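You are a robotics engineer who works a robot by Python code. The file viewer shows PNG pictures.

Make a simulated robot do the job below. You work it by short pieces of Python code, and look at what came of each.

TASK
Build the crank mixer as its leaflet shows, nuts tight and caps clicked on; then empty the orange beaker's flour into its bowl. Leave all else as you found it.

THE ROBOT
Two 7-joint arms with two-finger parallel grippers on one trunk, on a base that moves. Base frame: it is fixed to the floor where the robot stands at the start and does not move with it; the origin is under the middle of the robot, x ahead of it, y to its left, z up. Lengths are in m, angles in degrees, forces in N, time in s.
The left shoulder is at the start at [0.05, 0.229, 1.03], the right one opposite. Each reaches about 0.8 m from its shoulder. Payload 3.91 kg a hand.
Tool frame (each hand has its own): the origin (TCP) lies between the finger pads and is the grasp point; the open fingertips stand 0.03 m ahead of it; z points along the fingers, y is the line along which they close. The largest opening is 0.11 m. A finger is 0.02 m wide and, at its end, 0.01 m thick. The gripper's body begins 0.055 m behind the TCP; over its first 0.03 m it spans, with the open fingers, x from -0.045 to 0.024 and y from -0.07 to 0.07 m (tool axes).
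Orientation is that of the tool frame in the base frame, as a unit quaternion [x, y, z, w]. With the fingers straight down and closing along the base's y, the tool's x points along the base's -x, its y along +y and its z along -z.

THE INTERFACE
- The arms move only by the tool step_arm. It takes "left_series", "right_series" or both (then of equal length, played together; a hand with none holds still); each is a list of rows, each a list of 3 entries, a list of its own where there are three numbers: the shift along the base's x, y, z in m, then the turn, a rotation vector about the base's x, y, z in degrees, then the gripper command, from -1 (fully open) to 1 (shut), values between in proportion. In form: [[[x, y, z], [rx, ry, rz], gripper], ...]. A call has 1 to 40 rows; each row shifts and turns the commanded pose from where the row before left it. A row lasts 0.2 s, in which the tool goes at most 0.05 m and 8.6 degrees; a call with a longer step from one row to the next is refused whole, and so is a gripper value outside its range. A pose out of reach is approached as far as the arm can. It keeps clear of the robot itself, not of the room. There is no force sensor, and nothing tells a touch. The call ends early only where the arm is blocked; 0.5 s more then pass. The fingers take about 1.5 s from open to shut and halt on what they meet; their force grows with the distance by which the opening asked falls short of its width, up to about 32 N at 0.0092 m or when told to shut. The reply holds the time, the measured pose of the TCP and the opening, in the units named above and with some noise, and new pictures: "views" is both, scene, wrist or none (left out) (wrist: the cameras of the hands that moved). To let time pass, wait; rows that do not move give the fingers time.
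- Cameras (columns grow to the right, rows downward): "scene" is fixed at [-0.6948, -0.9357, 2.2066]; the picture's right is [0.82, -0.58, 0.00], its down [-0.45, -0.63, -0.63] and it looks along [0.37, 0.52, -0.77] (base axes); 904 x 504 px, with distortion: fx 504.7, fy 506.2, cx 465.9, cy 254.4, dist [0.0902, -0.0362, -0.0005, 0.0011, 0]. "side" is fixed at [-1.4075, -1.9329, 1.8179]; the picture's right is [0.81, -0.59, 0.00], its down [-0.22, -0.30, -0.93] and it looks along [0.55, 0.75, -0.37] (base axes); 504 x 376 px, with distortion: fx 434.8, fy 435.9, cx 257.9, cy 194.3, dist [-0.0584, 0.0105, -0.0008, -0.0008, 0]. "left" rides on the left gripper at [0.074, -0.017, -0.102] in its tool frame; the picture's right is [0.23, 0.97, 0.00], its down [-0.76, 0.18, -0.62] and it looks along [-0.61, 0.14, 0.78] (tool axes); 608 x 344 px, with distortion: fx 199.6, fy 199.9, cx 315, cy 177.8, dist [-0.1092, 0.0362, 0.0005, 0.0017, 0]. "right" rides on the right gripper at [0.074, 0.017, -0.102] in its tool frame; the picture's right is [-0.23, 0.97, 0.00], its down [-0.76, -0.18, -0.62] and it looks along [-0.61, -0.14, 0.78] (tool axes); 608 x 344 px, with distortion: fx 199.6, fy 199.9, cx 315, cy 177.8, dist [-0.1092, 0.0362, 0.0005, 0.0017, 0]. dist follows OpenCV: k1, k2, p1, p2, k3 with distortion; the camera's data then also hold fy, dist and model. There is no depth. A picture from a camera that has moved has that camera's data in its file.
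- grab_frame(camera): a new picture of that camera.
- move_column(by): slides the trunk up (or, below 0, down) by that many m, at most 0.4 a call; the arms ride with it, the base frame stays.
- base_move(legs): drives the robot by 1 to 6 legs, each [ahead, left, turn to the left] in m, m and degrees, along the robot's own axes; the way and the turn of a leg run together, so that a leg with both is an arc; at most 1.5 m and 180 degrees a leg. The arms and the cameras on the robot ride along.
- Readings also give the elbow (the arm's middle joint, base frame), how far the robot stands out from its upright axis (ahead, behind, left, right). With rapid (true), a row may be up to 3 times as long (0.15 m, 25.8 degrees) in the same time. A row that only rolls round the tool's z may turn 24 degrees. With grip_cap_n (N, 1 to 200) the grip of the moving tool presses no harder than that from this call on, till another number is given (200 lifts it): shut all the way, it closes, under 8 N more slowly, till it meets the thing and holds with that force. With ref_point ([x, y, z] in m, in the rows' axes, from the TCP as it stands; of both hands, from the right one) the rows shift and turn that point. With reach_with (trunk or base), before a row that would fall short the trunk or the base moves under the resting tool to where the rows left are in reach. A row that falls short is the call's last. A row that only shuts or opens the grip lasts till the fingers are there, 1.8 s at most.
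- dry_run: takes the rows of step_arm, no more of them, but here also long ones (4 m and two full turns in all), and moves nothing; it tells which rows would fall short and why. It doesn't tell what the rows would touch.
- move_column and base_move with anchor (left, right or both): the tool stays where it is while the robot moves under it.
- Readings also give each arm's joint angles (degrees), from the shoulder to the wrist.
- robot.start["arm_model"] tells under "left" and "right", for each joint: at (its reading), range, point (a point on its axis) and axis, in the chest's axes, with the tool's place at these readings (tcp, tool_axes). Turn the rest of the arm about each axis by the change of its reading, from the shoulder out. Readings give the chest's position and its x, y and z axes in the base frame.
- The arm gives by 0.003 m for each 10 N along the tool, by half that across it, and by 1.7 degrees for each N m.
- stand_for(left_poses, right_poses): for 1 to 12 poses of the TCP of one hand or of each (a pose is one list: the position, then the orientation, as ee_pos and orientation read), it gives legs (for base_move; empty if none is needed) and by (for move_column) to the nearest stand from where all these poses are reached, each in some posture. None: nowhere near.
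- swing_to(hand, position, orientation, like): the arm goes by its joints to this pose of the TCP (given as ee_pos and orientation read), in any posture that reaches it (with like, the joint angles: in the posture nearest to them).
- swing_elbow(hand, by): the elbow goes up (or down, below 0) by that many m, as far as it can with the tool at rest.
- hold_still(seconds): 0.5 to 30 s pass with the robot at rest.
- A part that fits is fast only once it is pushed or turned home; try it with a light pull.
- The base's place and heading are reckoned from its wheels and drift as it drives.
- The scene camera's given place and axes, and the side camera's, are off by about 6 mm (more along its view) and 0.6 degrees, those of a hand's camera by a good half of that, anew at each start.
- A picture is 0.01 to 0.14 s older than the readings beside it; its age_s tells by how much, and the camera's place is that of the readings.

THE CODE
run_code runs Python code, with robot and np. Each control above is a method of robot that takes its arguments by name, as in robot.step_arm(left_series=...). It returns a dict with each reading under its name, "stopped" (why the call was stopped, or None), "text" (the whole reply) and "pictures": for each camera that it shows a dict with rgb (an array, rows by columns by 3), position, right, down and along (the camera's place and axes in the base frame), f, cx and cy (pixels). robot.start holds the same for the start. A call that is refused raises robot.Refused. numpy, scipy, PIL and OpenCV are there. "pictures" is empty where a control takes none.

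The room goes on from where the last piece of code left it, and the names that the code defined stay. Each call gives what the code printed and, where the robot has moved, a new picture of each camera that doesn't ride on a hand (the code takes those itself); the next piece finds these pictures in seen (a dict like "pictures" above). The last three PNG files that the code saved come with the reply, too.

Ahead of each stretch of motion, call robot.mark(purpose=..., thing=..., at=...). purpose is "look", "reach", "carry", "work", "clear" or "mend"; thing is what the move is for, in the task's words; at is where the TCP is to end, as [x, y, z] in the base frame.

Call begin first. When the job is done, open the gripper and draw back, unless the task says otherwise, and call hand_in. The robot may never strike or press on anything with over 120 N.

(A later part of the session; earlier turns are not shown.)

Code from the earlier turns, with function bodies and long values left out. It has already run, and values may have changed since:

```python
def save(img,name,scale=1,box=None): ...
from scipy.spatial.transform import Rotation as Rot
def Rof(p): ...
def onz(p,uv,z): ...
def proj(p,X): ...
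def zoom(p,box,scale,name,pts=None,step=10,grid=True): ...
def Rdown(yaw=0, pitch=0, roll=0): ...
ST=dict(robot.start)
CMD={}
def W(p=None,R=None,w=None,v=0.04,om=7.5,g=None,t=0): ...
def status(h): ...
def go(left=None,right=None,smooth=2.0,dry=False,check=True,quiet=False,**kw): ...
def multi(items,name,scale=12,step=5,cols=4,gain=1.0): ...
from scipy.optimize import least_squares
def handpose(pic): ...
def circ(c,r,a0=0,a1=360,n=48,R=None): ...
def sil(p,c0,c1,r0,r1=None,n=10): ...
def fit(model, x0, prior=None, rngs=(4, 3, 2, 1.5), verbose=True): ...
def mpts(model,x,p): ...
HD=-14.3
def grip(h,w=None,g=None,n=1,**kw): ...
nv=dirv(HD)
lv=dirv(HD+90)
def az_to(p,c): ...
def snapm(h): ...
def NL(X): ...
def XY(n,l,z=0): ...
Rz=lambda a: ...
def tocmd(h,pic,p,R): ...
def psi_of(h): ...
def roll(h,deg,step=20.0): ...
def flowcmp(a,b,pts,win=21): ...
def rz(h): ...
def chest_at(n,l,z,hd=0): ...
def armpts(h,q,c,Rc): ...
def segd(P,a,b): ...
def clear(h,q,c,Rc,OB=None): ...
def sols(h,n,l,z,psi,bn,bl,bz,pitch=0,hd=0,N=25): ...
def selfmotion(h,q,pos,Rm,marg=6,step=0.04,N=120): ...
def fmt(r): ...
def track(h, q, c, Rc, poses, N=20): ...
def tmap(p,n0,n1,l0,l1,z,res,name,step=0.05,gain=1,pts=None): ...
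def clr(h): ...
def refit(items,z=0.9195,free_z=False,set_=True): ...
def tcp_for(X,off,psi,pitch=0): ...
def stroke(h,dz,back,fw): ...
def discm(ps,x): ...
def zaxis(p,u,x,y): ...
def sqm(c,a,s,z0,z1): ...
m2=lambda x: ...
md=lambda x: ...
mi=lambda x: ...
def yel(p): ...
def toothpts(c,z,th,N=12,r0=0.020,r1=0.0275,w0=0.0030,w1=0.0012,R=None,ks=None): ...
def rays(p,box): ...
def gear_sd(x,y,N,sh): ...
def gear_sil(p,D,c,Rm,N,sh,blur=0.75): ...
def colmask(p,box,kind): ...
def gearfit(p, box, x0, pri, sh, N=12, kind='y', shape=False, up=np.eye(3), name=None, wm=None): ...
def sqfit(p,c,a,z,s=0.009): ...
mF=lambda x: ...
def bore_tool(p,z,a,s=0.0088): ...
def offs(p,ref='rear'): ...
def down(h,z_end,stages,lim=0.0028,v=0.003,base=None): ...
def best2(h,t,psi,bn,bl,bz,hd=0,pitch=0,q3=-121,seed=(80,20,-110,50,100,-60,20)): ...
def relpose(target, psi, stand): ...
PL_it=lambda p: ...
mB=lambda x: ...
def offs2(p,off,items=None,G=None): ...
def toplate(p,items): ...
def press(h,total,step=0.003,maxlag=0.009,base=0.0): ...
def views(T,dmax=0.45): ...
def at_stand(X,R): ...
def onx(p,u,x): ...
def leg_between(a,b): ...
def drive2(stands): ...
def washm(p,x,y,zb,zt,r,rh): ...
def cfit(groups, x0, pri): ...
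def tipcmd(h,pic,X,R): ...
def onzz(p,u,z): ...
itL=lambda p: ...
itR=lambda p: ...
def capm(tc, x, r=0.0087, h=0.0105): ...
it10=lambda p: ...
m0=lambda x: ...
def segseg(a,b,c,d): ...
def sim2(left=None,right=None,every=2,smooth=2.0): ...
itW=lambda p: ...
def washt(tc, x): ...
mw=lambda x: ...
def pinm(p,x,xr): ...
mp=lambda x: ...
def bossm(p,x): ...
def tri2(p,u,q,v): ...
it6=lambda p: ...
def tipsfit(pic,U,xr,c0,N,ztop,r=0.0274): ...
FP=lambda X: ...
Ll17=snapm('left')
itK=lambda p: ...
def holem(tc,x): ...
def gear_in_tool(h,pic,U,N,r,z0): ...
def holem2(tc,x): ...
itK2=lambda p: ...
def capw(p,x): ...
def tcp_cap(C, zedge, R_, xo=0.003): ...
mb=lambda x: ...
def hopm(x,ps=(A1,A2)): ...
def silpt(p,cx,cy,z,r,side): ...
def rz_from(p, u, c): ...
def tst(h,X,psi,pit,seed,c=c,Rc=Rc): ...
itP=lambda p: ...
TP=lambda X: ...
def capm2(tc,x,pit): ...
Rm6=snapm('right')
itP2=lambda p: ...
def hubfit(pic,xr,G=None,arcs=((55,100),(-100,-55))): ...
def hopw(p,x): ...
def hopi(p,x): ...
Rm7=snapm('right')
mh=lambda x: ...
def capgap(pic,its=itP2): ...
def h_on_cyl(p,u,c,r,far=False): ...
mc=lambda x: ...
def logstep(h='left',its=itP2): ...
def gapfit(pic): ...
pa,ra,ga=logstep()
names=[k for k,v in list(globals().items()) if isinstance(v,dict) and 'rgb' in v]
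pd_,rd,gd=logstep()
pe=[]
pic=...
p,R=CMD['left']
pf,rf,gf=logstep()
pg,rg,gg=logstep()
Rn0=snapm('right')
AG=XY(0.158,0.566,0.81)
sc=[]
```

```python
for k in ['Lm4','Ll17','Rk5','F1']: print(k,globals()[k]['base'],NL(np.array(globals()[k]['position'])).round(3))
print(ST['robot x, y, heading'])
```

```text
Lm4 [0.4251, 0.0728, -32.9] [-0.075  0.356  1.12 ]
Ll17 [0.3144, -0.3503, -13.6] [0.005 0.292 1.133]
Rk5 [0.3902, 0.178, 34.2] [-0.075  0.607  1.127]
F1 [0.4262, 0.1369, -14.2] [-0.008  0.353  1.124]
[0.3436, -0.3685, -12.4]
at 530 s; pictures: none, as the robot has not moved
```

```python
def agm(p,x):
    # x: cx,cy,r_out,h_ring,h_stem,r_stem
    a=az_to(p,[x[0],x[1],0]); z0=0.801
    return [(p,circ([x[0],x[1],z0],x[2],a-80,a+80,20)),(p,circ([x[0],x[1],z0+x[3]],x[2],a+100,a+150,8)),(p,circ([x[0],x[1],z0+x[3]],x[2],a+210,a+260,8)),
            (p,circ([x[0],x[1],z0],x[2]-0.002,a+110,a+150,8)),(p,circ([x[0],x[1],z0],x[2]-0.002,a+210,a+250,8))]+[(p,s_) for s_ in sil(p,[x[0],x[1],z0+0.012],[x[0],x[1],z0+0.028],x[5],n=8)]
out=[]
for k,uvb,uvt,bar in(('Lm4',(192,110),(181,123),((197.5,100),)),('Rk5',(225,137.5),(216.5,149.5),((216,121),(235,153))),('F1',(398,159),(406,171.5),((392,148),))):
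    p_=globals()[k]; c0=onz(p_,np.array(uvb,float),0.804)
    x=fit(lambda x:agm(p_,x),[c0[0],c0[1],0.0355,0.008,0.04,0.006],[.004,.004,.002,.002,.001,.002],(3,2,1.5))
    top=h_on_cyl if False else None
    zs=np.linspace(0.81,0.87,61); d=[np.linalg.norm(np.array(proj(p_,np.r_[x[:2],z])).ravel()-uvt) for z in zs]
    print(k,NL(np.r_[x[:2],0]).round(4),'stem top',zs[np.argmin(d)],min(d).round(1),'bar az',[round(np.degrees(np.arctan2(*(onz(p_,np.array(b,float),0.805)[:2]-x[:2])[::-1]))-HD) for b in bar])
    u=np.array(proj(p_,np.r_[x[:2],0.81])).ravel().astype(int)
    out.append((p_,(u[0]-30,u[1]-25,u[0]+30,u[1]+25),mpts(lambda x:agm(p_,x),x,p_)))
multi(out,'a.png',scale=8,step=10,cols=3)
hc=XY(0.359,-0.3193,0.9759)
xh=fit(lambda x:hopi(Rn0,x),[hc[0],hc[1],hc[2],0.040],[.003,.003,.003,.0002],(4,3,2,1.5))
hp,hR=handpose(Rn0); print('hopper',NL(xh[:3]).round(4),'in tool',(hR.T@(xh[:3]-hp)).round(4),'axis in tool',(hR.T@[0,0,1]).round(3))
zoom(Rn0,(230,60,420,210),6,'b.png',mpts(lambda x:hopi(Rn0,x),xh,Rn0))
```

```text
fit [0.9018 0.0729 0.0368 0.0122 0.04   0.0062] sd mm [0.26 0.19 0.18 0.55 1.   0.2 ] n 68 med px 0.12
Lm4 [0.1585 0.562  0.    ] stem top 0.845 0.5 bar az [-131]
fit [0.8981 0.0768 0.0365 0.0125 0.04   0.006 ] sd mm [0.25 0.17 0.18 0.66 1.   0.21] n 66 med px 0.13
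Rk5 [0.154 0.565 0.   ] stem top 0.847 0.1 bar az [-130, 51]
fit [0.9043 0.0657 0.0364 0.0127 0.04   0.0062] sd mm [0.25 0.21 0.2  0.65 1.   0.23] n 65 med px 0.14
F1 [0.1626 0.5557 0.    ] stem top 0.844 0.3 bar az [-131]
fit [ 0.8953 -0.8302  0.9755  0.04  ] sd mm [0.49 0.14 0.48 0.2 ] n 53 med px 0.24
hopper [ 0.3599 -0.3183  0.9755] in tool [-0.0023  0.0013  0.0096] axis in tool [-0.212 -0.001 -0.977]
at 530 s; pictures: a.png, b.png
```

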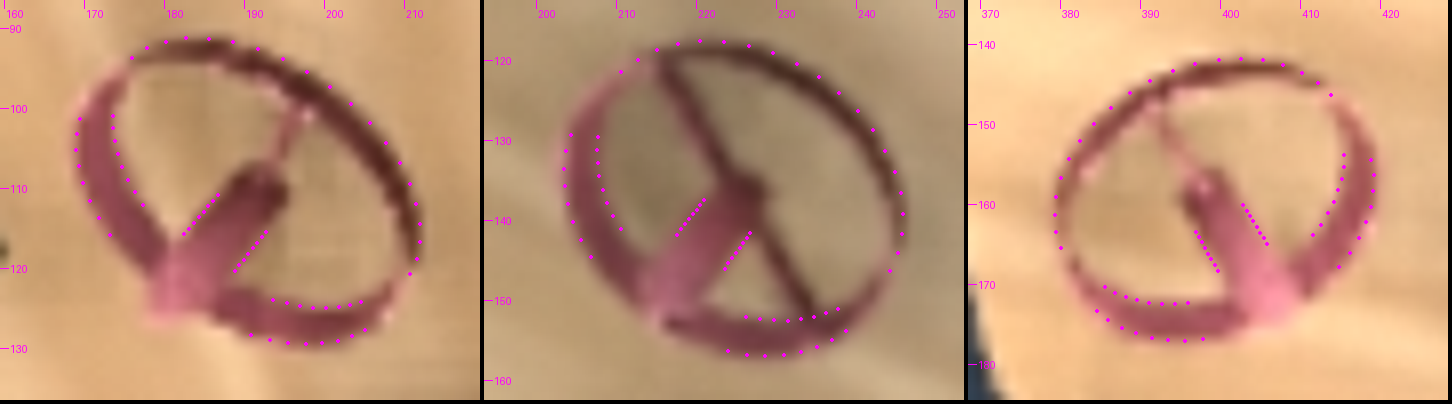

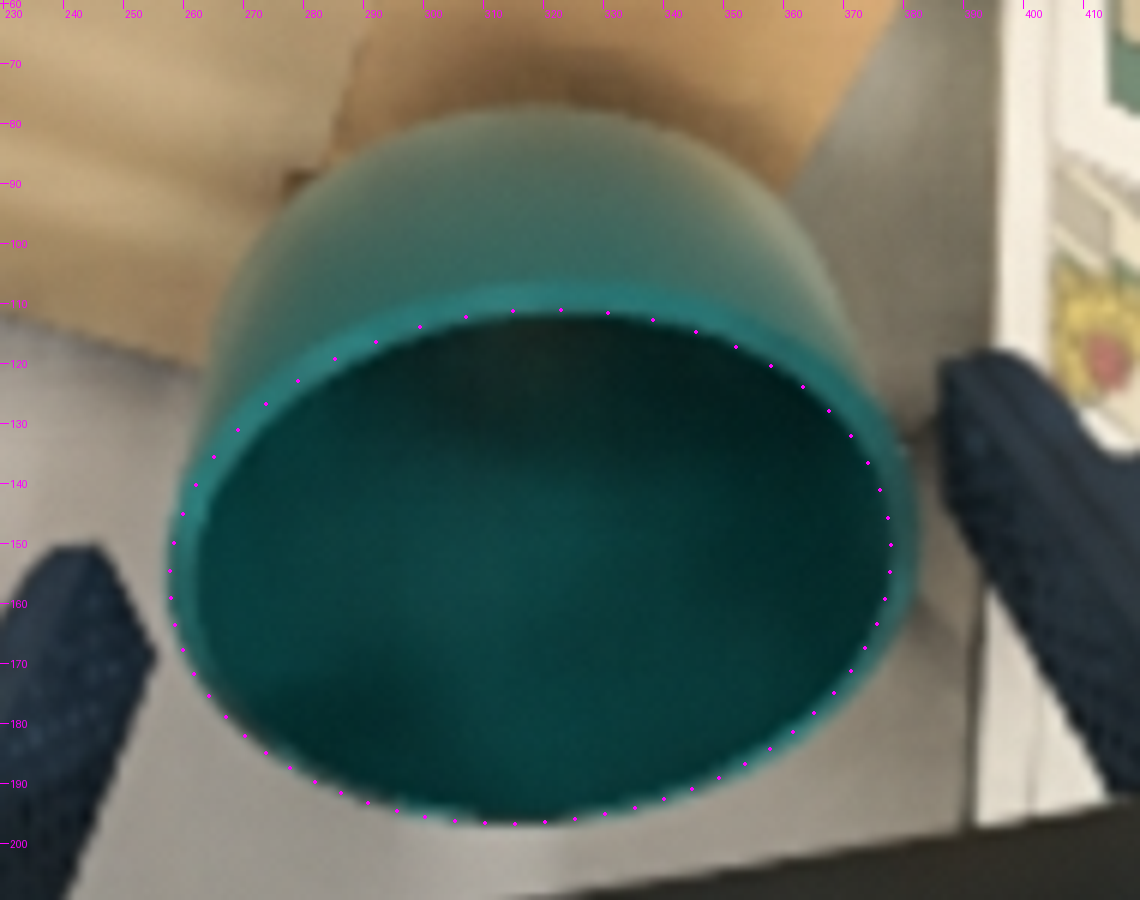

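```python
for k in ['Rl15','Rl16','Rl17','Rm0','Rm1','Rm5','Rm6','Rm7','Rm8','Rn0']:
    p_=globals()[k]; print(k,p_['base'],NL(handpose(p_)[0]).round(3),np.array(proj(p_,hc)).round(0))
def hop2(p,x,wall=True):
    a=az_to(p,[x[0],x[1],0])
    o=[(p,circ(x[:3],x[3],a-105,a+105,36)),(p,circ(x[:3],x[4],a+75,a+285,36)),(p,circ(x[:3],x[4],a-60,a+60,16))]
    return o
xh=fit(lambda x:hop2(Rn0,x),[0.8953+0.0008,-0.8302+0.0012,0.9755,0.0385,0.0415],[.003,.003,.0005,.003,.003],(2.5,2,1.5))
print(NL(xh[:3]).round(4),(hR.T@(xh[:3]-hp)).round(4))
its=[]
for k in ['Rm5','Rm6','Rm7','Rn0']:
    p_=globals()[k]; u=np.array(proj(p_,hc)).ravel().astype(int)
    its.append((p_,(max(0,u[0]-80),max(0,u[1]-85),u[0]+80,u[1]+55),mpts(lambda x:hop2(p_,x),xh,p_)))
multi(its,'a.png',scale=4.5,step=20,cols=2,gain=1.3)
```

```text
Rl15 [0.3145, -0.3503, -13.6] [-0.068  0.08   0.973] [678. 805.]
Rl16 [0.3145, -0.3503, -13.6] [-0.069  0.08   0.972] [685. 815.]
Rl17 [0.3145, -0.3503, -13.6] [-0.068  0.08   0.97 ] [669. 772.]
Rm0 [0.3145, -0.3503, -13.6] [ 0.05  -0.174  1.054] [-185.   47.]
Rm1 [0.4251, 0.0728, -32.9] [-0.026  0.154  1.054] [-42990. -12147.]
Rm5 [0.3436, -0.3684, -12.4] [ 0.086 -0.176  1.055] [-141.   24.]
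Rm6 [0.3436, -0.3686, -12.4] [ 0.324 -0.344  1.061] [322. 136.]
Rm7 [0.3436, -0.3686, -12.4] [ 0.354 -0.324  1.018] [316. 136.]
Rm8 [0.3436, -0.3686, -12.4] [ 0.357 -0.321  0.985] [317. 162.]
Rn0 [0.3436, -0.3685, -12.4] [ 0.357 -0.322  0.984] [318. 163.]
fit [ 0.8957 -0.8295  0.9755  0.0398  0.04  ] sd mm [0.52 0.14 0.49 0.23 0.22] n 80 med px 0.38
[ 0.3601 -0.3176  0.9755] [-0.0029  0.0018  0.0097]
Traceback (most recent call last):
  File "code305", line 13, in <module>
    multi(its,'a.png',scale=4.5,step=20,cols=2,gain=1.3)
    ~~~~~^^^^^^^^^^^^^^^^^^^^^^^^^^^^^^^^^^^^^^^^^^^^^^^
  File "code15", line 8, in multi
    zoom(img,box,scale,'_t.bmp',it[2] if len(it)>2 else None,step=step); ims.append(Image.open('_t.bmp').copy())
    ~~~~^^^^^^^^^^^^^^^^^^^^^^^^^^^^^^^^^^^^^^^^^^^^^^^^^^^^^^^^^^^^^^^
  File "code2", line 39, in zoom
    im=Image.fromarray(img).crop(box).resize((int((x1-x0)*scale),int((y1-y0)*scale)),Image.BICUBIC)
       ~~~~~~~~~~~~~~~~~~~~~~~~~^^^^^
ValueError: Coordinate 'right' is less than 'left'
at 530 s; pictures: none, as the robot has not moved
```

```python
def ptfit(groups,model,x0,prior):
    def res(x):
        o=[]
        for (p,X),uv in zip(model(x),groups):
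            U=proj(p,X).reshape(-1,2)
            for q in uv:
                d=np.linalg.norm(U-q,axis=1); i=min(max(np.argmin(d),1),len(U)-2); t=U[i+1]-U[i-1]; t/=np.linalg.norm(t); v=q-U[i]; o.append((v[0]*t[1]-v[1]*t[0])/0.4)
        return np.r_[o,(x-x0)/prior]
    s=least_squares(res,np.array(x0,float),x_scale=1e-3); return s.x,np.abs(s.fun[:-len(x0)]*0.4).max()
mo=lambda x:[(Rn0,circ(x[:3],x[3],0,360,720)),(Rn0,circ(x[:3],x[4],0,360,720))]
xh,e=ptfit([np.array([(262,156),(322,111),(378,150),(280,124.5),(362,123.5)]),np.array([(257.2,152),(323,106.3),(382.6,150),(315,197.6),(283,189.7),(356,186.5)])],mo,[0.8957,-0.8295,0.9755,0.039,0.042],np.array([.004,.004,.001,.004,.004]))
print(xh.round(4),e)
P3=[Rm6,Rm7,Rn0]
def hop3(x): 
    o=[]
    for k,p_ in enumerate(P3): o+=hop2(p_,np.r_[x[:2]+(x[5+2*k:7+2*k] if k<2 else 0),x[2:5]])
    return o
xh2=fit(hop3,np.r_[xh,0,0,0,0],[.003,.003,.003,.002,.002,.0008,.0008,.0008,.0008],(1.5,1.2,1.0))
print(NL(xh2[:3]).round(4),'in tool',(hR.T@(xh2[:3]-hp)).round(4))
its=[]
for p_ in P3:
    u=np.array(proj(p_,hc)).ravel().astype(int)
    its.append((p_,(max(0,u[0]-80),max(0,u[1]-95),u[0]+80,u[1]+45),mpts(hop3,xh2,p_)))
multi(its,'a.png',scale=4.5,step=20,cols=2,gain=1.3)
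```

```text
[ 0.894  -0.8292  0.9754  0.0384  0.0415] 0.8073113453238504
fit [ 0.8936 -0.8291  0.9758  0.0383  0.0414  0.0003 -0.0004 -0.0006 -0.0005] sd mm [0.4  0.11 0.43 0.15 0.16 0.11 0.1  0.1  0.08] n 257 med px 0.11
[ 0.3579 -0.3177  0.9758] in tool [-0.0012  0.003   0.0091]
at 530 s; pictures: a.png
```

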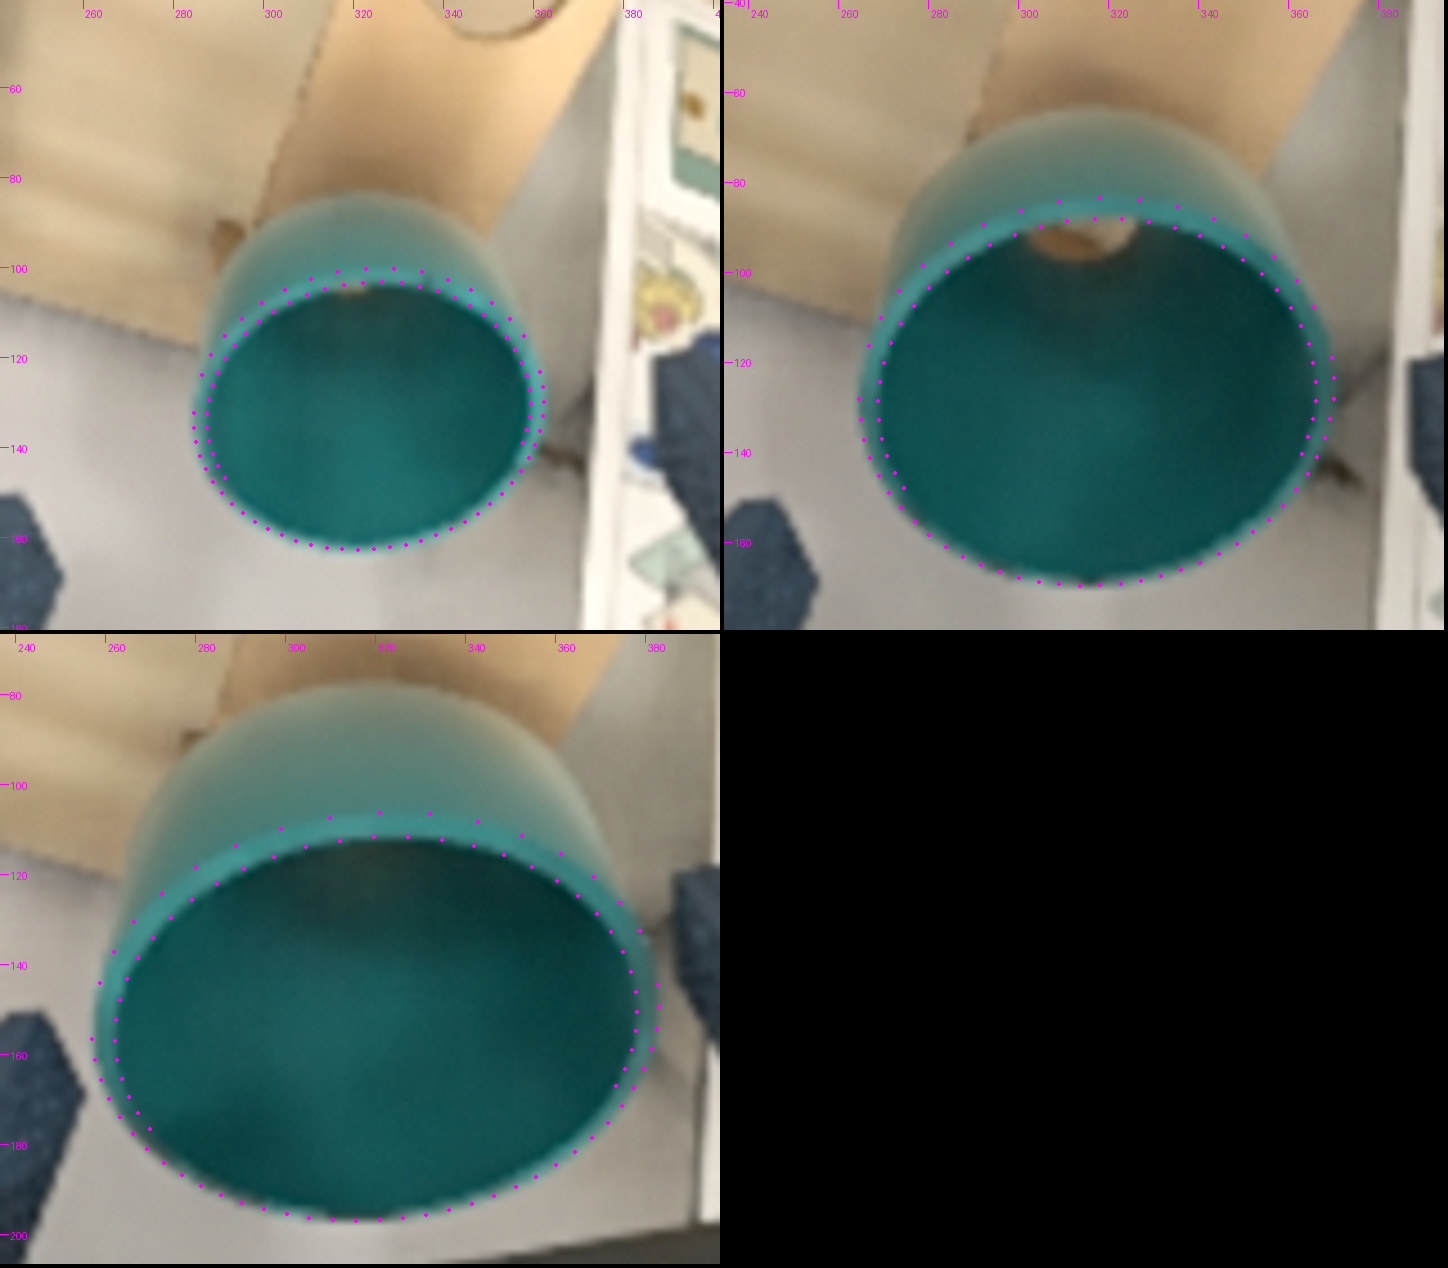

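```python
pl,Rl_=CMD['left']; pr,Rr_=CMD['right']
pr1=pr+hR@np.array([0,0.003,0]); pr1[2]=pr[2]
RA=Rdown(HD+100,0)
wl=[W(p=pl+[0,0,0.05],v=0.025),W(p=XY(-0.02,0.2,1.06),R=Rdown(HD+100,6),v=0.04),W(p=XY(0.14,0.50,0.98),R=RA,v=0.04),W(p=XY(0.158,0.555,0.93),R=RA,v=0.03)]
RH2=Rdown(HD+45,12)
wr=[W(p=pr1+[0,0,0.045],v=0.015),W(p=XY(0.22,-0.315,1.075),v=0.035),W(p=XY(0.005,-0.05,1.075),R=RH2,v=0.035)]
sim2(wl,wr,2)
print(NL(pr),Rot.from_matrix(Rr_@Rdown(HD+35,12).T).as_rotvec(degrees=True))
```

```text
0 L [-0.067  0.078  0.986] [  97.   15. -110.  135.  -90.   81.   38.] R [ 0.356 -0.322  0.99 ] [ 84.  38. -91.  50.  95. -73. -23.] d 0.300 leaf 0.57 0.18 0.0 0.0
2 L [-0.067  0.078  1.01 ] [ 102.   15. -107.  136.  -84.   81.   37.] R [ 0.355 -0.321  1.005] [ 82.  38. -82.  51.  89. -77. -22.] d 0.291 leaf 0.58 0.18 0.0 0.0
4 L [-0.054  0.111  1.043] [ 108.   25. -105.  140.  -80.   82.   30.] R [ 0.347 -0.319  1.033] [ 83.  40. -79.  56.  87. -81. -20.] d 0.317 leaf 0.62 0.18 0.0 0.0
6 L [-0.021  0.182  1.056] [ 108.   49. -105.  143.  -83.   87.   12.] R [ 0.291 -0.317  1.054] [ 84.  52. -79.  77.  88. -83. -10.] d 0.395 leaf 0.69 0.18 0.006 0.0
8 L [0.007 0.251 1.047] [ 101.   67. -102.  140.  -89.   91.   -8.] R [ 0.227 -0.311  1.072] [ 86.  62. -80.  95.  90. -84.  -1.] d 0.458 leaf 0.75 0.2 0.0 0.0
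10 L [0.043 0.318 1.029] [ 92.  77. -96. 131. -94.  90. -27.] R [ 0.18  -0.266  1.075] [ 87.  64. -82. 109.  89. -84.   9.] d 0.458 leaf 0.81 0.22 0.0 0.0
12 L [0.079 0.385 1.011] [ 84.  81. -90. 118. -95.  87. -44.] R [ 0.136 -0.212  1.075] [ 89.  62. -83. 121.  89. -84.  21.] d 0.458 leaf 0.82 0.23 0.0 0.0
14 L [0.115 0.453 0.993] [ 78.  80. -86. 102. -94.  84. -59.] R [ 0.093 -0.158  1.075] [ 92.  56. -86. 129.  88. -83.  34.] d 0.458 leaf 0.82 0.23 0.0 0.0
16 L [0.144 0.512 0.968] [ 74.  76. -84.  85. -93.  80. -72.] R [ 0.049 -0.104  1.075] [ 96.  46. -89. 136.  87. -82.  48.] d 0.445 leaf 0.82 0.23 0.0 0.0
18 L [0.156 0.55  0.935] [ 70.  72. -83.  72. -92.  76. -81.] R [ 0.011 -0.057  1.075] [100.  35. -92. 138.  87. -80.  60.] d 0.385 leaf 0.82 0.25 0.0 0.0
19 L [0.158 0.555 0.93 ] [ 69.  72. -82.  70. -92.  76. -82.] R [ 0.005 -0.05   1.075] [101.  33. -93. 138.  88. -79.  62.] d 0.376 leaf 0.82 0.26 0.0 0.0
[ 0.3559 -0.3217  0.99  ] [ 0.8766 -0.0899  0.1169]
at 530 s; pictures: none, as the robot has not moved
```

```python
robot.mark(purpose='reach',thing='hopper',at=[float(v) for v in pr1])
go(left=[W(w=0.038,t=3),W(p=pl+[0,0,0.05],v=0.02)],right=[W(p=pr1,w=0.094,t=2),W(t=1),W(g=1.0,t=3),W(t=2)],smooth=1)
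Rn1=snapm('right'); Lo1=snapm('left')
hp,hR=handpose(Rn1)
xh3=fit(lambda x:hop2(Rn1,np.r_[x,0.0383,0.0414]),xh2[:3],[.003,.003,.003],(3,2,1.5,1.2))
HO=hR.T@(xh3-hp); HAX=hR.T@np.array([0,0,1.]); print('hopper in tool',HO.round(4),HAX.round(3),NL(xh3).round(4))
zoom(Rn1,(200,40,440,220),4,'r.png',mpts(lambda x:hop2(Rn1,np.r_[x,0.0383,0.0414]),xh3,Rn1))
print('gap',gapfit(Lo1)[0]); save(Lo1['rgb'],'l.png',2)
```

```text
left at [ 0.5711 -0.3449  1.0367] meas-cmd mm [-0.1  1.   0.5] rot [-0.3 -0.1  0.3] w 0.0376 q [ 102.   17. -101.  137.  -80.   86.   37.] t 532.2
right at [ 0.8918 -0.8313  0.9826] meas-cmd mm [ 2.2 -1.5 -7.4] rot [-0.9 -0.3 -0.2] w 0.0816 q [ 87.  37. -99.  51. 100. -69. -22.] t 532.2
snap 289 right pose-cmd mm [ 2.1 -1.  -7. ] [-0.93 -0.2  -0.17]
snap 290 left pose-cmd mm [0.8 0.1 0.2] [-0.42 -0.2   0.27]
fit [ 0.8934 -0.83    0.9752] sd mm [0.12 0.09 0.18] n 52 med px 0.07
hopper in tool [-0.0003  0.0001  0.0079] [-0.212 -0.003 -0.977] [ 0.358  -0.3186  0.9752]
gap -1.3305640680287356
at 532 s; pictures: scene, side, r.png, l.png
```

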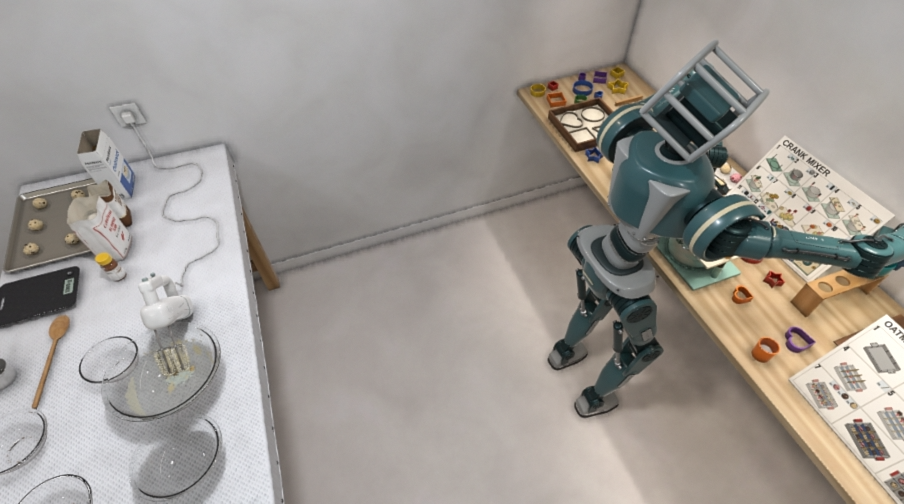

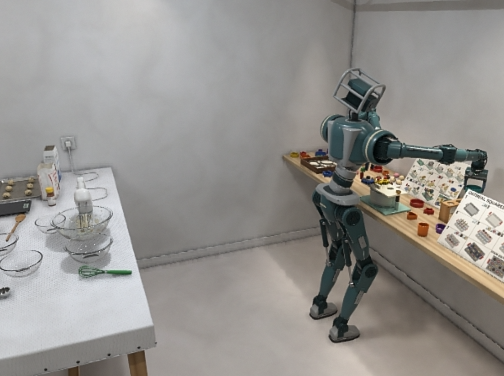

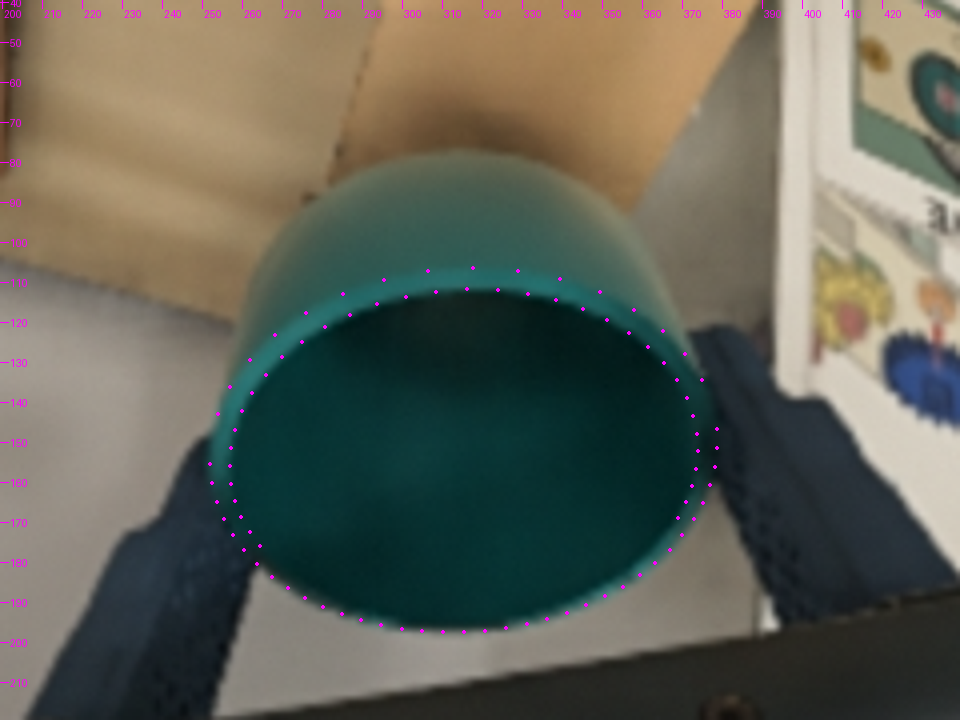

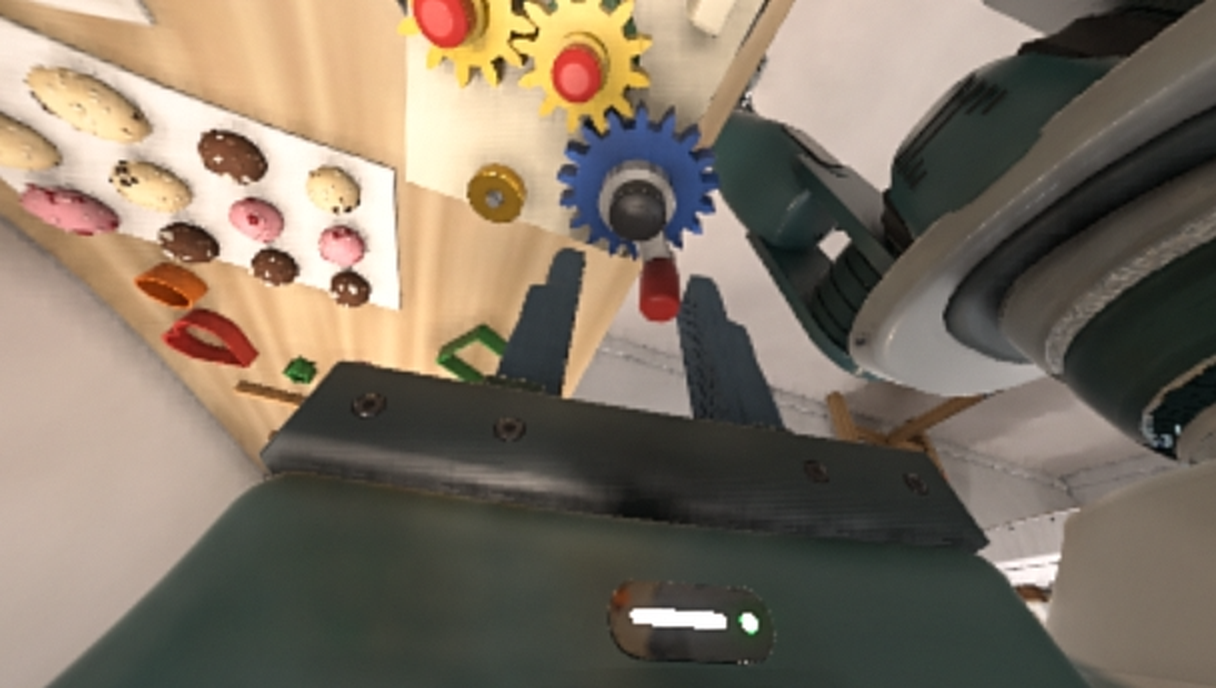

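```python
pl,Rl_=CMD['left']; pr,Rr_=CMD['right']
PH=np.array([0.005,-0.0404,0])
RH2=Rz(10)@hR          # keeps the hopper's axis upright
ph=XY(PH[0],PH[1],1.076)-RH2@HO
RH2c=Rz(10)@Rr_
wl=[W(p=XY(0.02,0.2,1.04),R=Rdown(HD+100,8),v=0.04),W(p=XY(0.14,0.50,0.98),R=RA,v=0.04,w=0.04),W(p=XY(0.158,0.557,0.925),R=RA,v=0.03)]
wr=[W(p=pr+[0,0,0.045],v=0.013),W(p=XY(0.22,-0.315,1.085),v=0.035),W(p=ph+[0,0,0.003],R=RH2c,v=0.035)]
robot.mark(purpose='carry',thing='hopper',at=[float(v) for v in XY(PH[0],PH[1],1.0)])
go(left=wl,right=wr,grip_cap_n=200)
Rn2=snapm('right'); Lo2=snapm('left')
save(Rn2['rgb'],'r.png',2.2); save(Lo2['rgb'],'l.png',2.2)
```

```text
left at [0.9    0.0693 0.9275] meas-cmd mm [-0.2  1.2  2.5] rot [-0.  -0.3  0.1] w 0.0397 q [  92.   71. -114.   70.  -81.   68.  -83.] t 536.6
right at [ 0.6129 -0.4806  1.082 ] meas-cmd mm [ 0.6 -1.4 -4.7] rot [-0.5 -0.3 -0. ] w 0.0816 q [107.  31. -96. 137.  91. -76.  63.] t 536.6
snap 291 right pose-cmd mm [ 0.9 -1.  -4.9] [-0.53 -0.24 -0.12]
snap 292 left pose-cmd mm [-0.   0.5  2.7] [-0.1  -0.34  0.18]
at 537 s; pictures: scene, side, r.png, l.png
```

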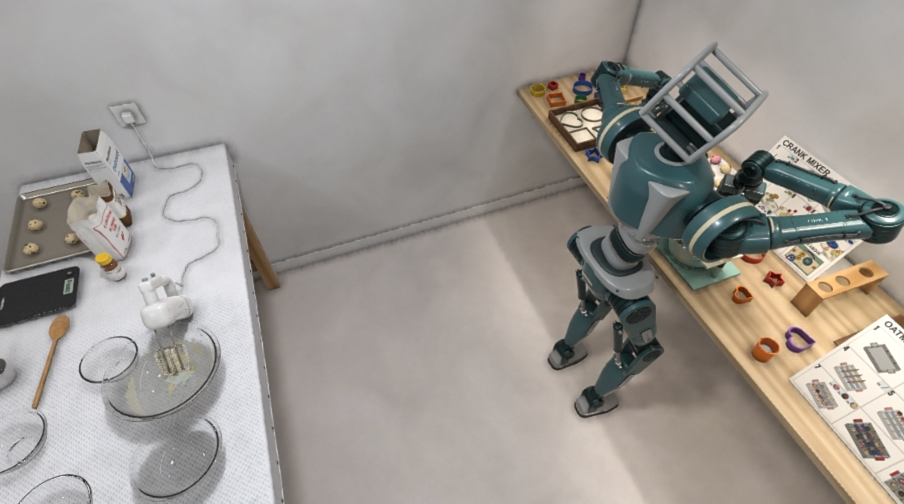

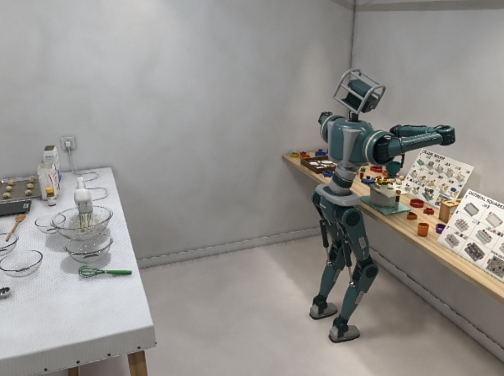

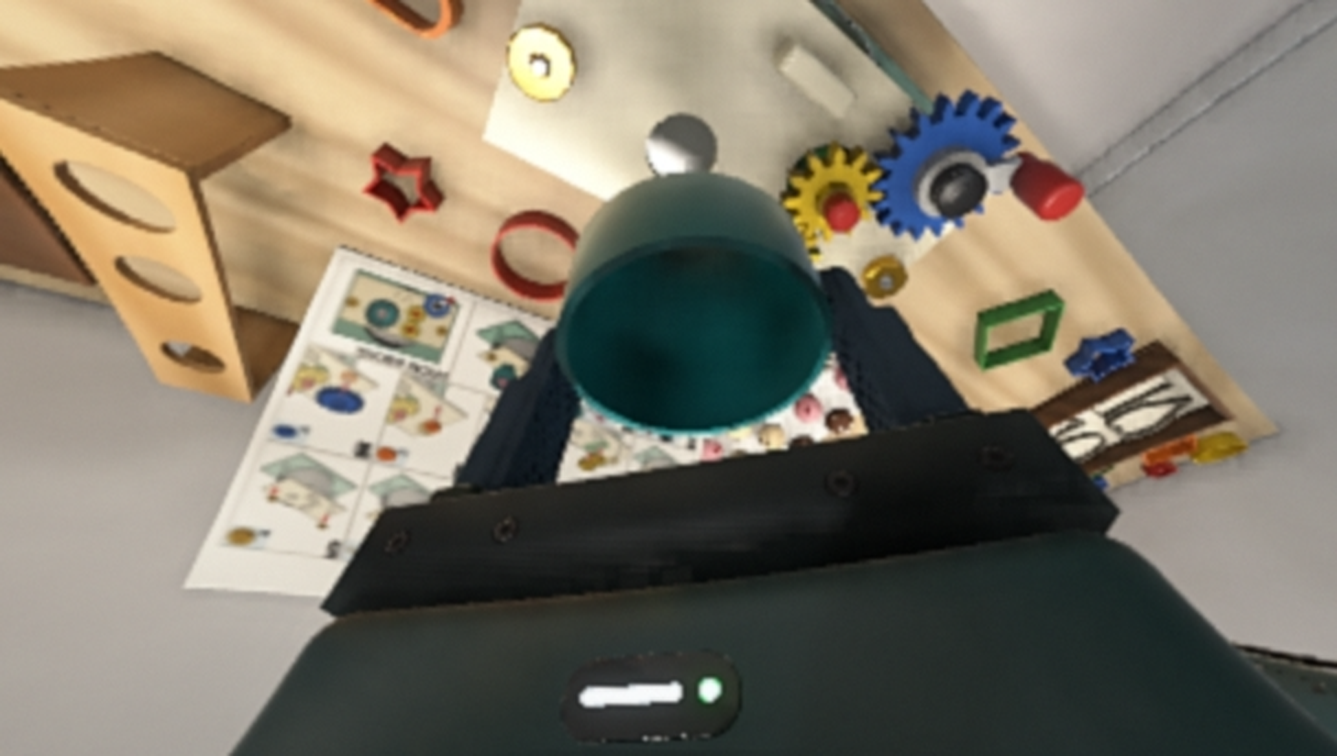

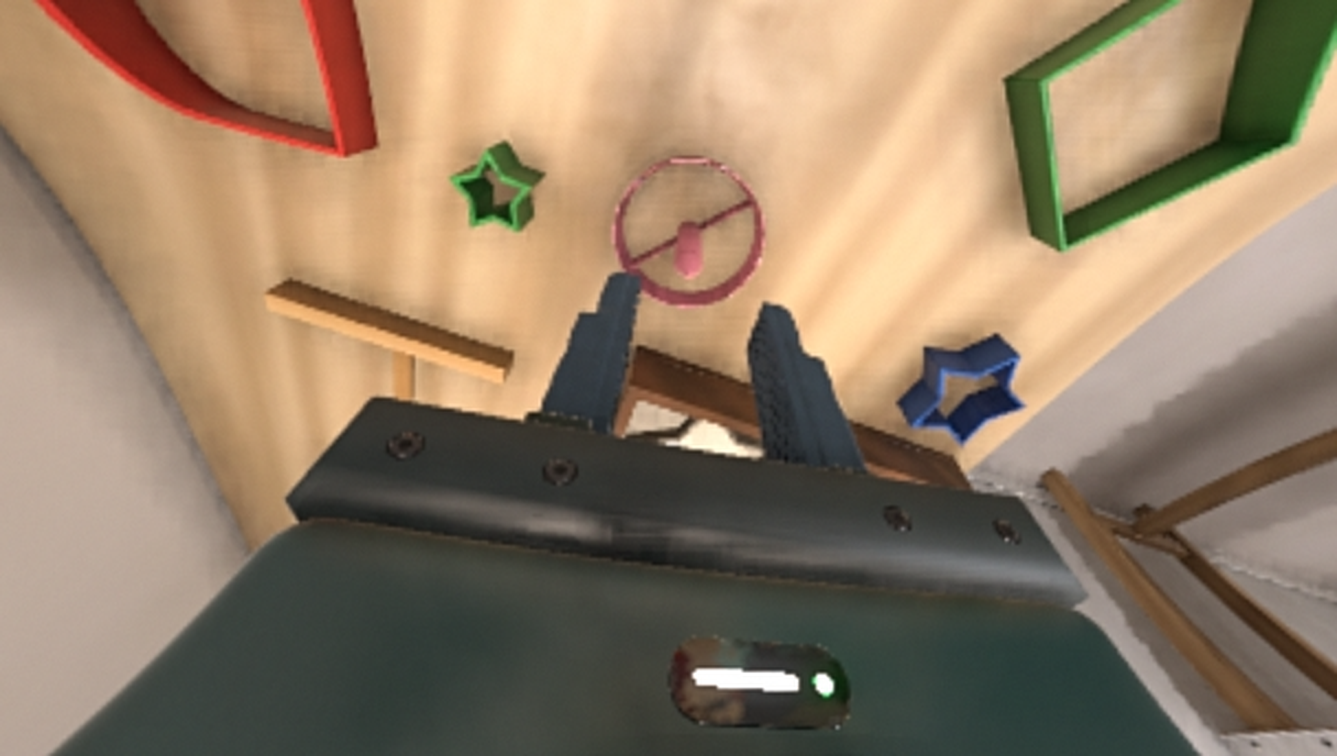

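```python
def hoppose(pic,x0=None):
    hp,hR=handpose(pic); c=hp+hR@HO; ax=hR@HAX
    def m(x):
        Rr=Rot.from_rotvec([x[3],x[4],0]).as_matrix(); a=az_to(pic,[x[0],x[1],0]); c_=x[:3]; d=Rr[:,2]
        return [(pic,circ(c_,0.0383,a-105,a+105,36,Rr)),(pic,circ(c_,0.0414,a+125,a+235,20,Rr)),(pic,circ(c_,0.0414,a-60,a+60,16,Rr)),(pic,circ(c_-d*x[5],0.0414,a-55,a+55,20,Rr))]
    x=fit(m,np.r_[c,-ax[1],ax[0],HCYL],[.002,.002,.002,.03,.03,HCS],(2.5,1.5,1.2),verbose=False)
    d=Rot.from_rotvec([x[3],x[4],0]).as_matrix()[:,2]
    print('rim in tool',(hR.T@(x[:3]-hp)).round(4),'axis in tool',(hR.T@d).round(3),'tilt n,l deg',np.degrees([d@nv,d@lv]).round(1),'cyl',x[5].round(4),'rim',NL(x[:3]).round(4))
    return x,d,mpts(m,x,pic)
HCYL=0.038;HCS=0.004
a1=hoppose(Rn1); HCYL=a1[0][5]; HCS=0.0002
a2=hoppose(Rn2)
def holem(pic,x,a0=-180,a1=180):
    a=az_to(pic,[x[0],x[1],0]); return [(pic,circ(x[:3],0.0192,a-140,a+140,36))]
H0=XY(PH[0],PH[1],0.919)
xo=fit(lambda x:holem(Rn2,x),H0,[.004,.004,.0005],(4,3,2,1.5)); print('hole',NL(xo).round(4))
hp,hR=handpose(Rn2); sp=hp+hR@(HO-0.093*HAX); print('spout',NL(sp).round(4),'spout-hole',((NL(sp)-NL(xo))*1000).round(1))
zoom(Rn2,(200,0,440,210),5,'r.png',np.vstack([a2[2],mpts(lambda x:holem(Rn2,x),xo,Rn2)]))
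c0=onz(Lo2,np.array([313,105.]),0.804)
def agm2(p,x):
    a=az_to(p,[x[0],x[1],0]); z0=x[2]
    return [(p,circ([x[0],x[1],z0],0.0365,a-70,a+70,20)),(p,circ([x[0],x[1],z0+0.012],0.0365,a+150,a+230,14))]
xa=fit(lambda x:agm2(Lo2,x),[c0[0],c0[1],0.801],[.005,.005,.002],(4,3,2,1.5)); print('agitator',NL(xa).round(4))
zoom(Lo2,(260,55,370,160),9,'l.png',np.vstack([mpts(lambda x:agm2(Lo2,x),xa,Lo2),proj(Lo2,circ([xa[0],xa[1],xa[2]+0.045],0.006,n=16))]))
```

```text
rim in tool [-0.0003  0.0001  0.008 ] axis in tool [-0.213  0.    -0.977] tilt n,l deg [-0.   0.2] cyl 0.0351 rim [ 0.358  -0.3186  0.9752]
rim in tool [-0.0006  0.0002  0.0091] axis in tool [-0.218 -0.014 -0.976] tilt n,l deg [ 0.9 -0.5] cyl 0.035 rim [ 0.0065 -0.0406  1.073 ]
fit [ 0.614  -0.4779  0.9187] sd mm [0.21 0.17 0.48] n 35 med px 0.18
hole [ 0.0051 -0.0401  0.9187]
spout [ 0.0058 -0.0406  0.9811] spout-hole [ 0.7 -0.5 62.4]
fit [0.9032 0.0724 0.8034] sd mm [0.22 0.26 0.66] n 33 med px 0.36
agitator [0.1599 0.5618 0.8034]
at 537 s; pictures: r.png, l.png
```

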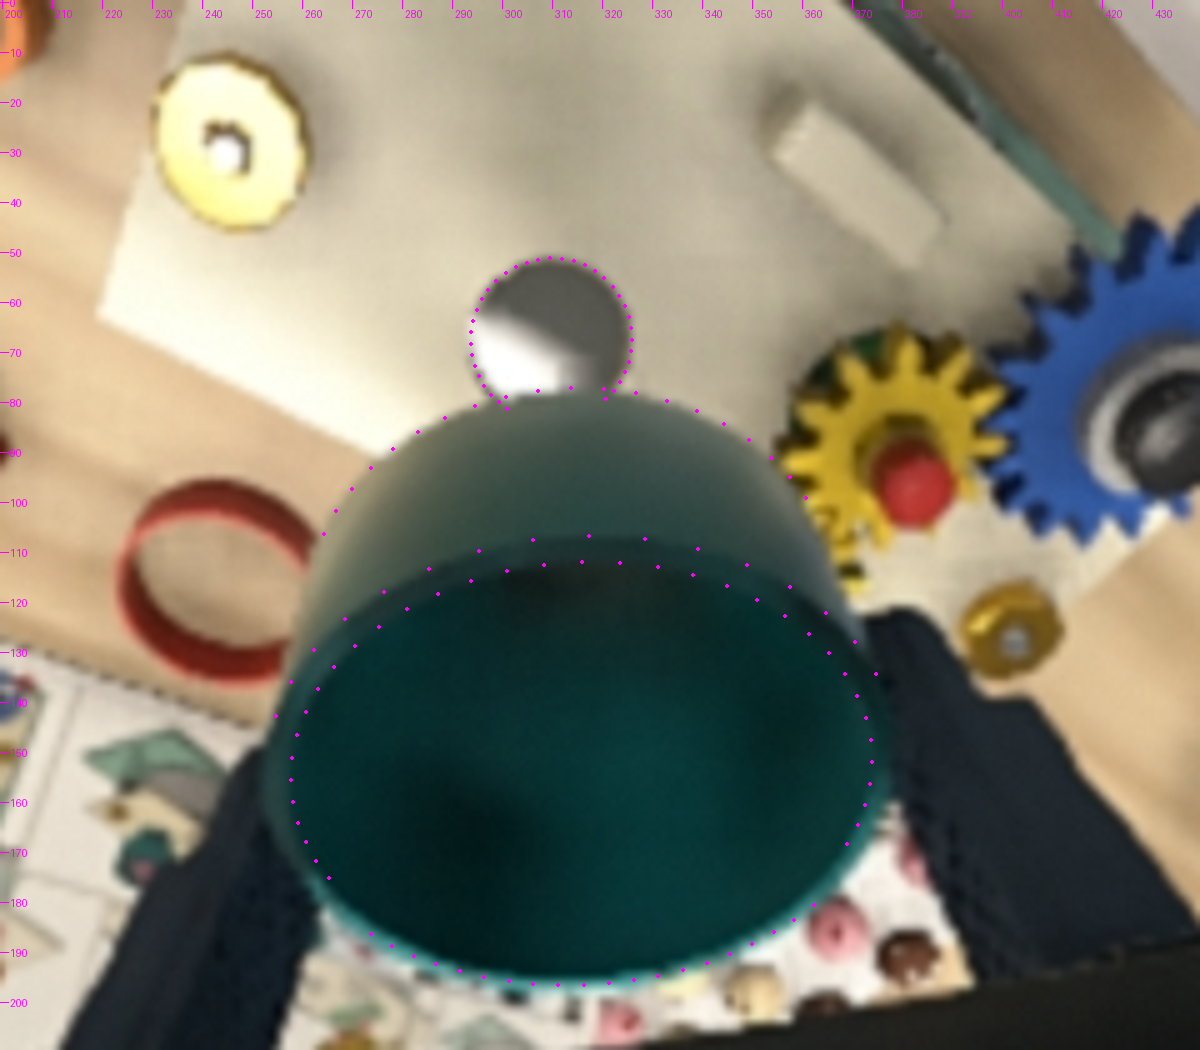

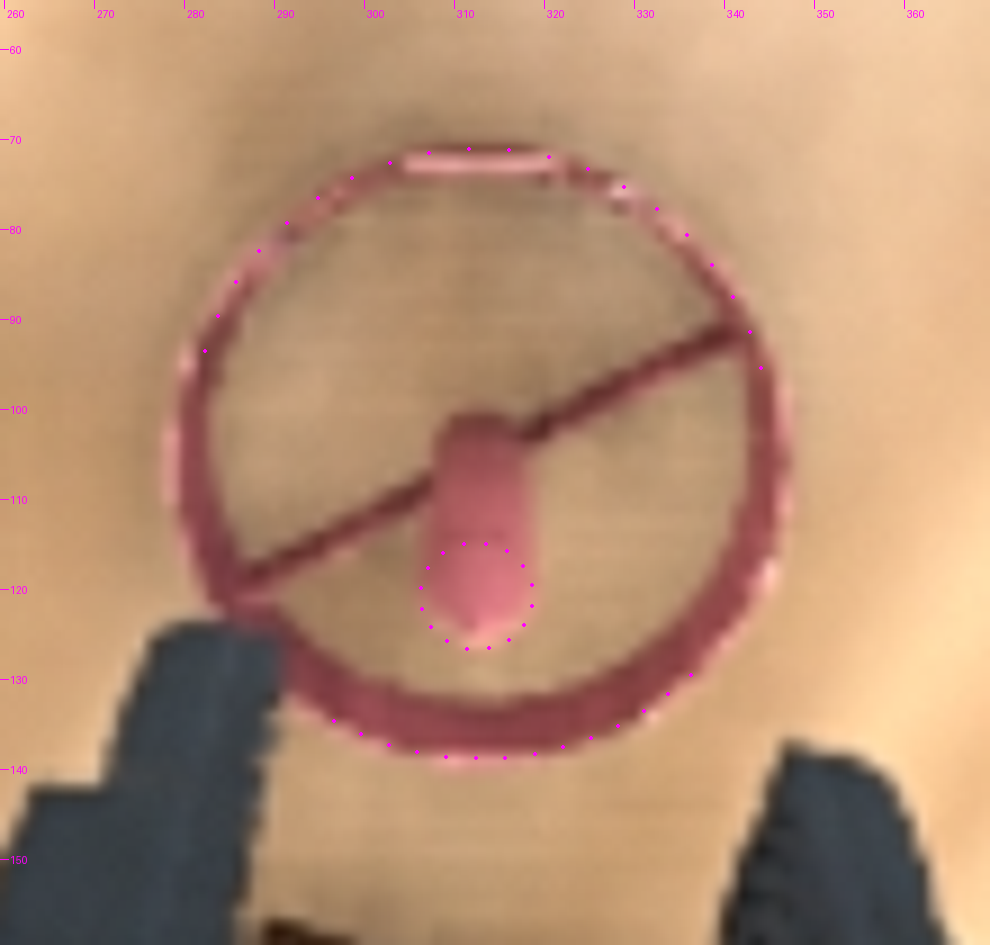

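```python
status('left'); status('right')
hp,hR=handpose(Rn2); sp=hp+hR@(HO-0.093*HAX)
d=np.r_[xo[:2],0.9255]-sp; d[:2]*=0.7
pr,Rr_=CMD['right']
tl,Rl2=tocmd('left',Lo2,np.array([xa[0],xa[1],0.857]),RA)
robot.mark(purpose='carry',thing='hopper',at=[float(v) for v in XY(PH[0],PH[1],1.0)])
go(left=[W(p=np.r_[tl[:2],0.895],R=Rl2,w=0.034,v=0.02),W(p=tl,v=0.015)],right=[W(p=pr+d,v=0.014)])
Rn3=snapm('right'); Lo3=snapm('left')
hp,hR=handpose(Rn3); sp=hp+hR@(HO-0.093*HAX); print('spout',NL(sp).round(4))
save(Rn3['rgb'],'r.png',2.2); zoom(Lo3,(230,70,400,220),6,'l.png')
```

```text
left at [0.9    0.0693 0.9275] meas-cmd mm [-0.2  1.2  2.5] rot [-0.  -0.3  0.1] w 0.0397 q [  92.   71. -114.   70.  -81.   68.  -83.] t 536.6
right at [ 0.6129 -0.4806  1.082 ] meas-cmd mm [ 0.6 -1.4 -4.7] rot [-0.5 -0.3 -0. ] w 0.0816 q [107.  31. -96. 137.  91. -76.  63.] t 536.6
left at [0.9057 0.0703 0.8543] meas-cmd mm [ 2.5 -1.6  0. ] rot [-0.3 -0.7  0.3] w 0.0342 q [  80.   64. -114.   60.  -76.   59.  -88.] t 538.3
right at [ 0.6132 -0.4777  1.0257] meas-cmd mm [ 1.3  1.1 -5.4] rot [-0.5 -0.3 -0. ] w 0.0816 q [ 100.   29. -103.  138.   78.  -73.   66.] t 538.3
snap 293 right pose-cmd mm [ 1.2  1.3 -5.4] [-0.53 -0.21 -0.15]
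snap 294 left pose-cmd mm [ 2.3 -2.2  0.3] [-0.27 -0.64  0.37]
spout [ 0.005 -0.038  0.925]
at 538 s; pictures: scene, side, r.png, l.png
```

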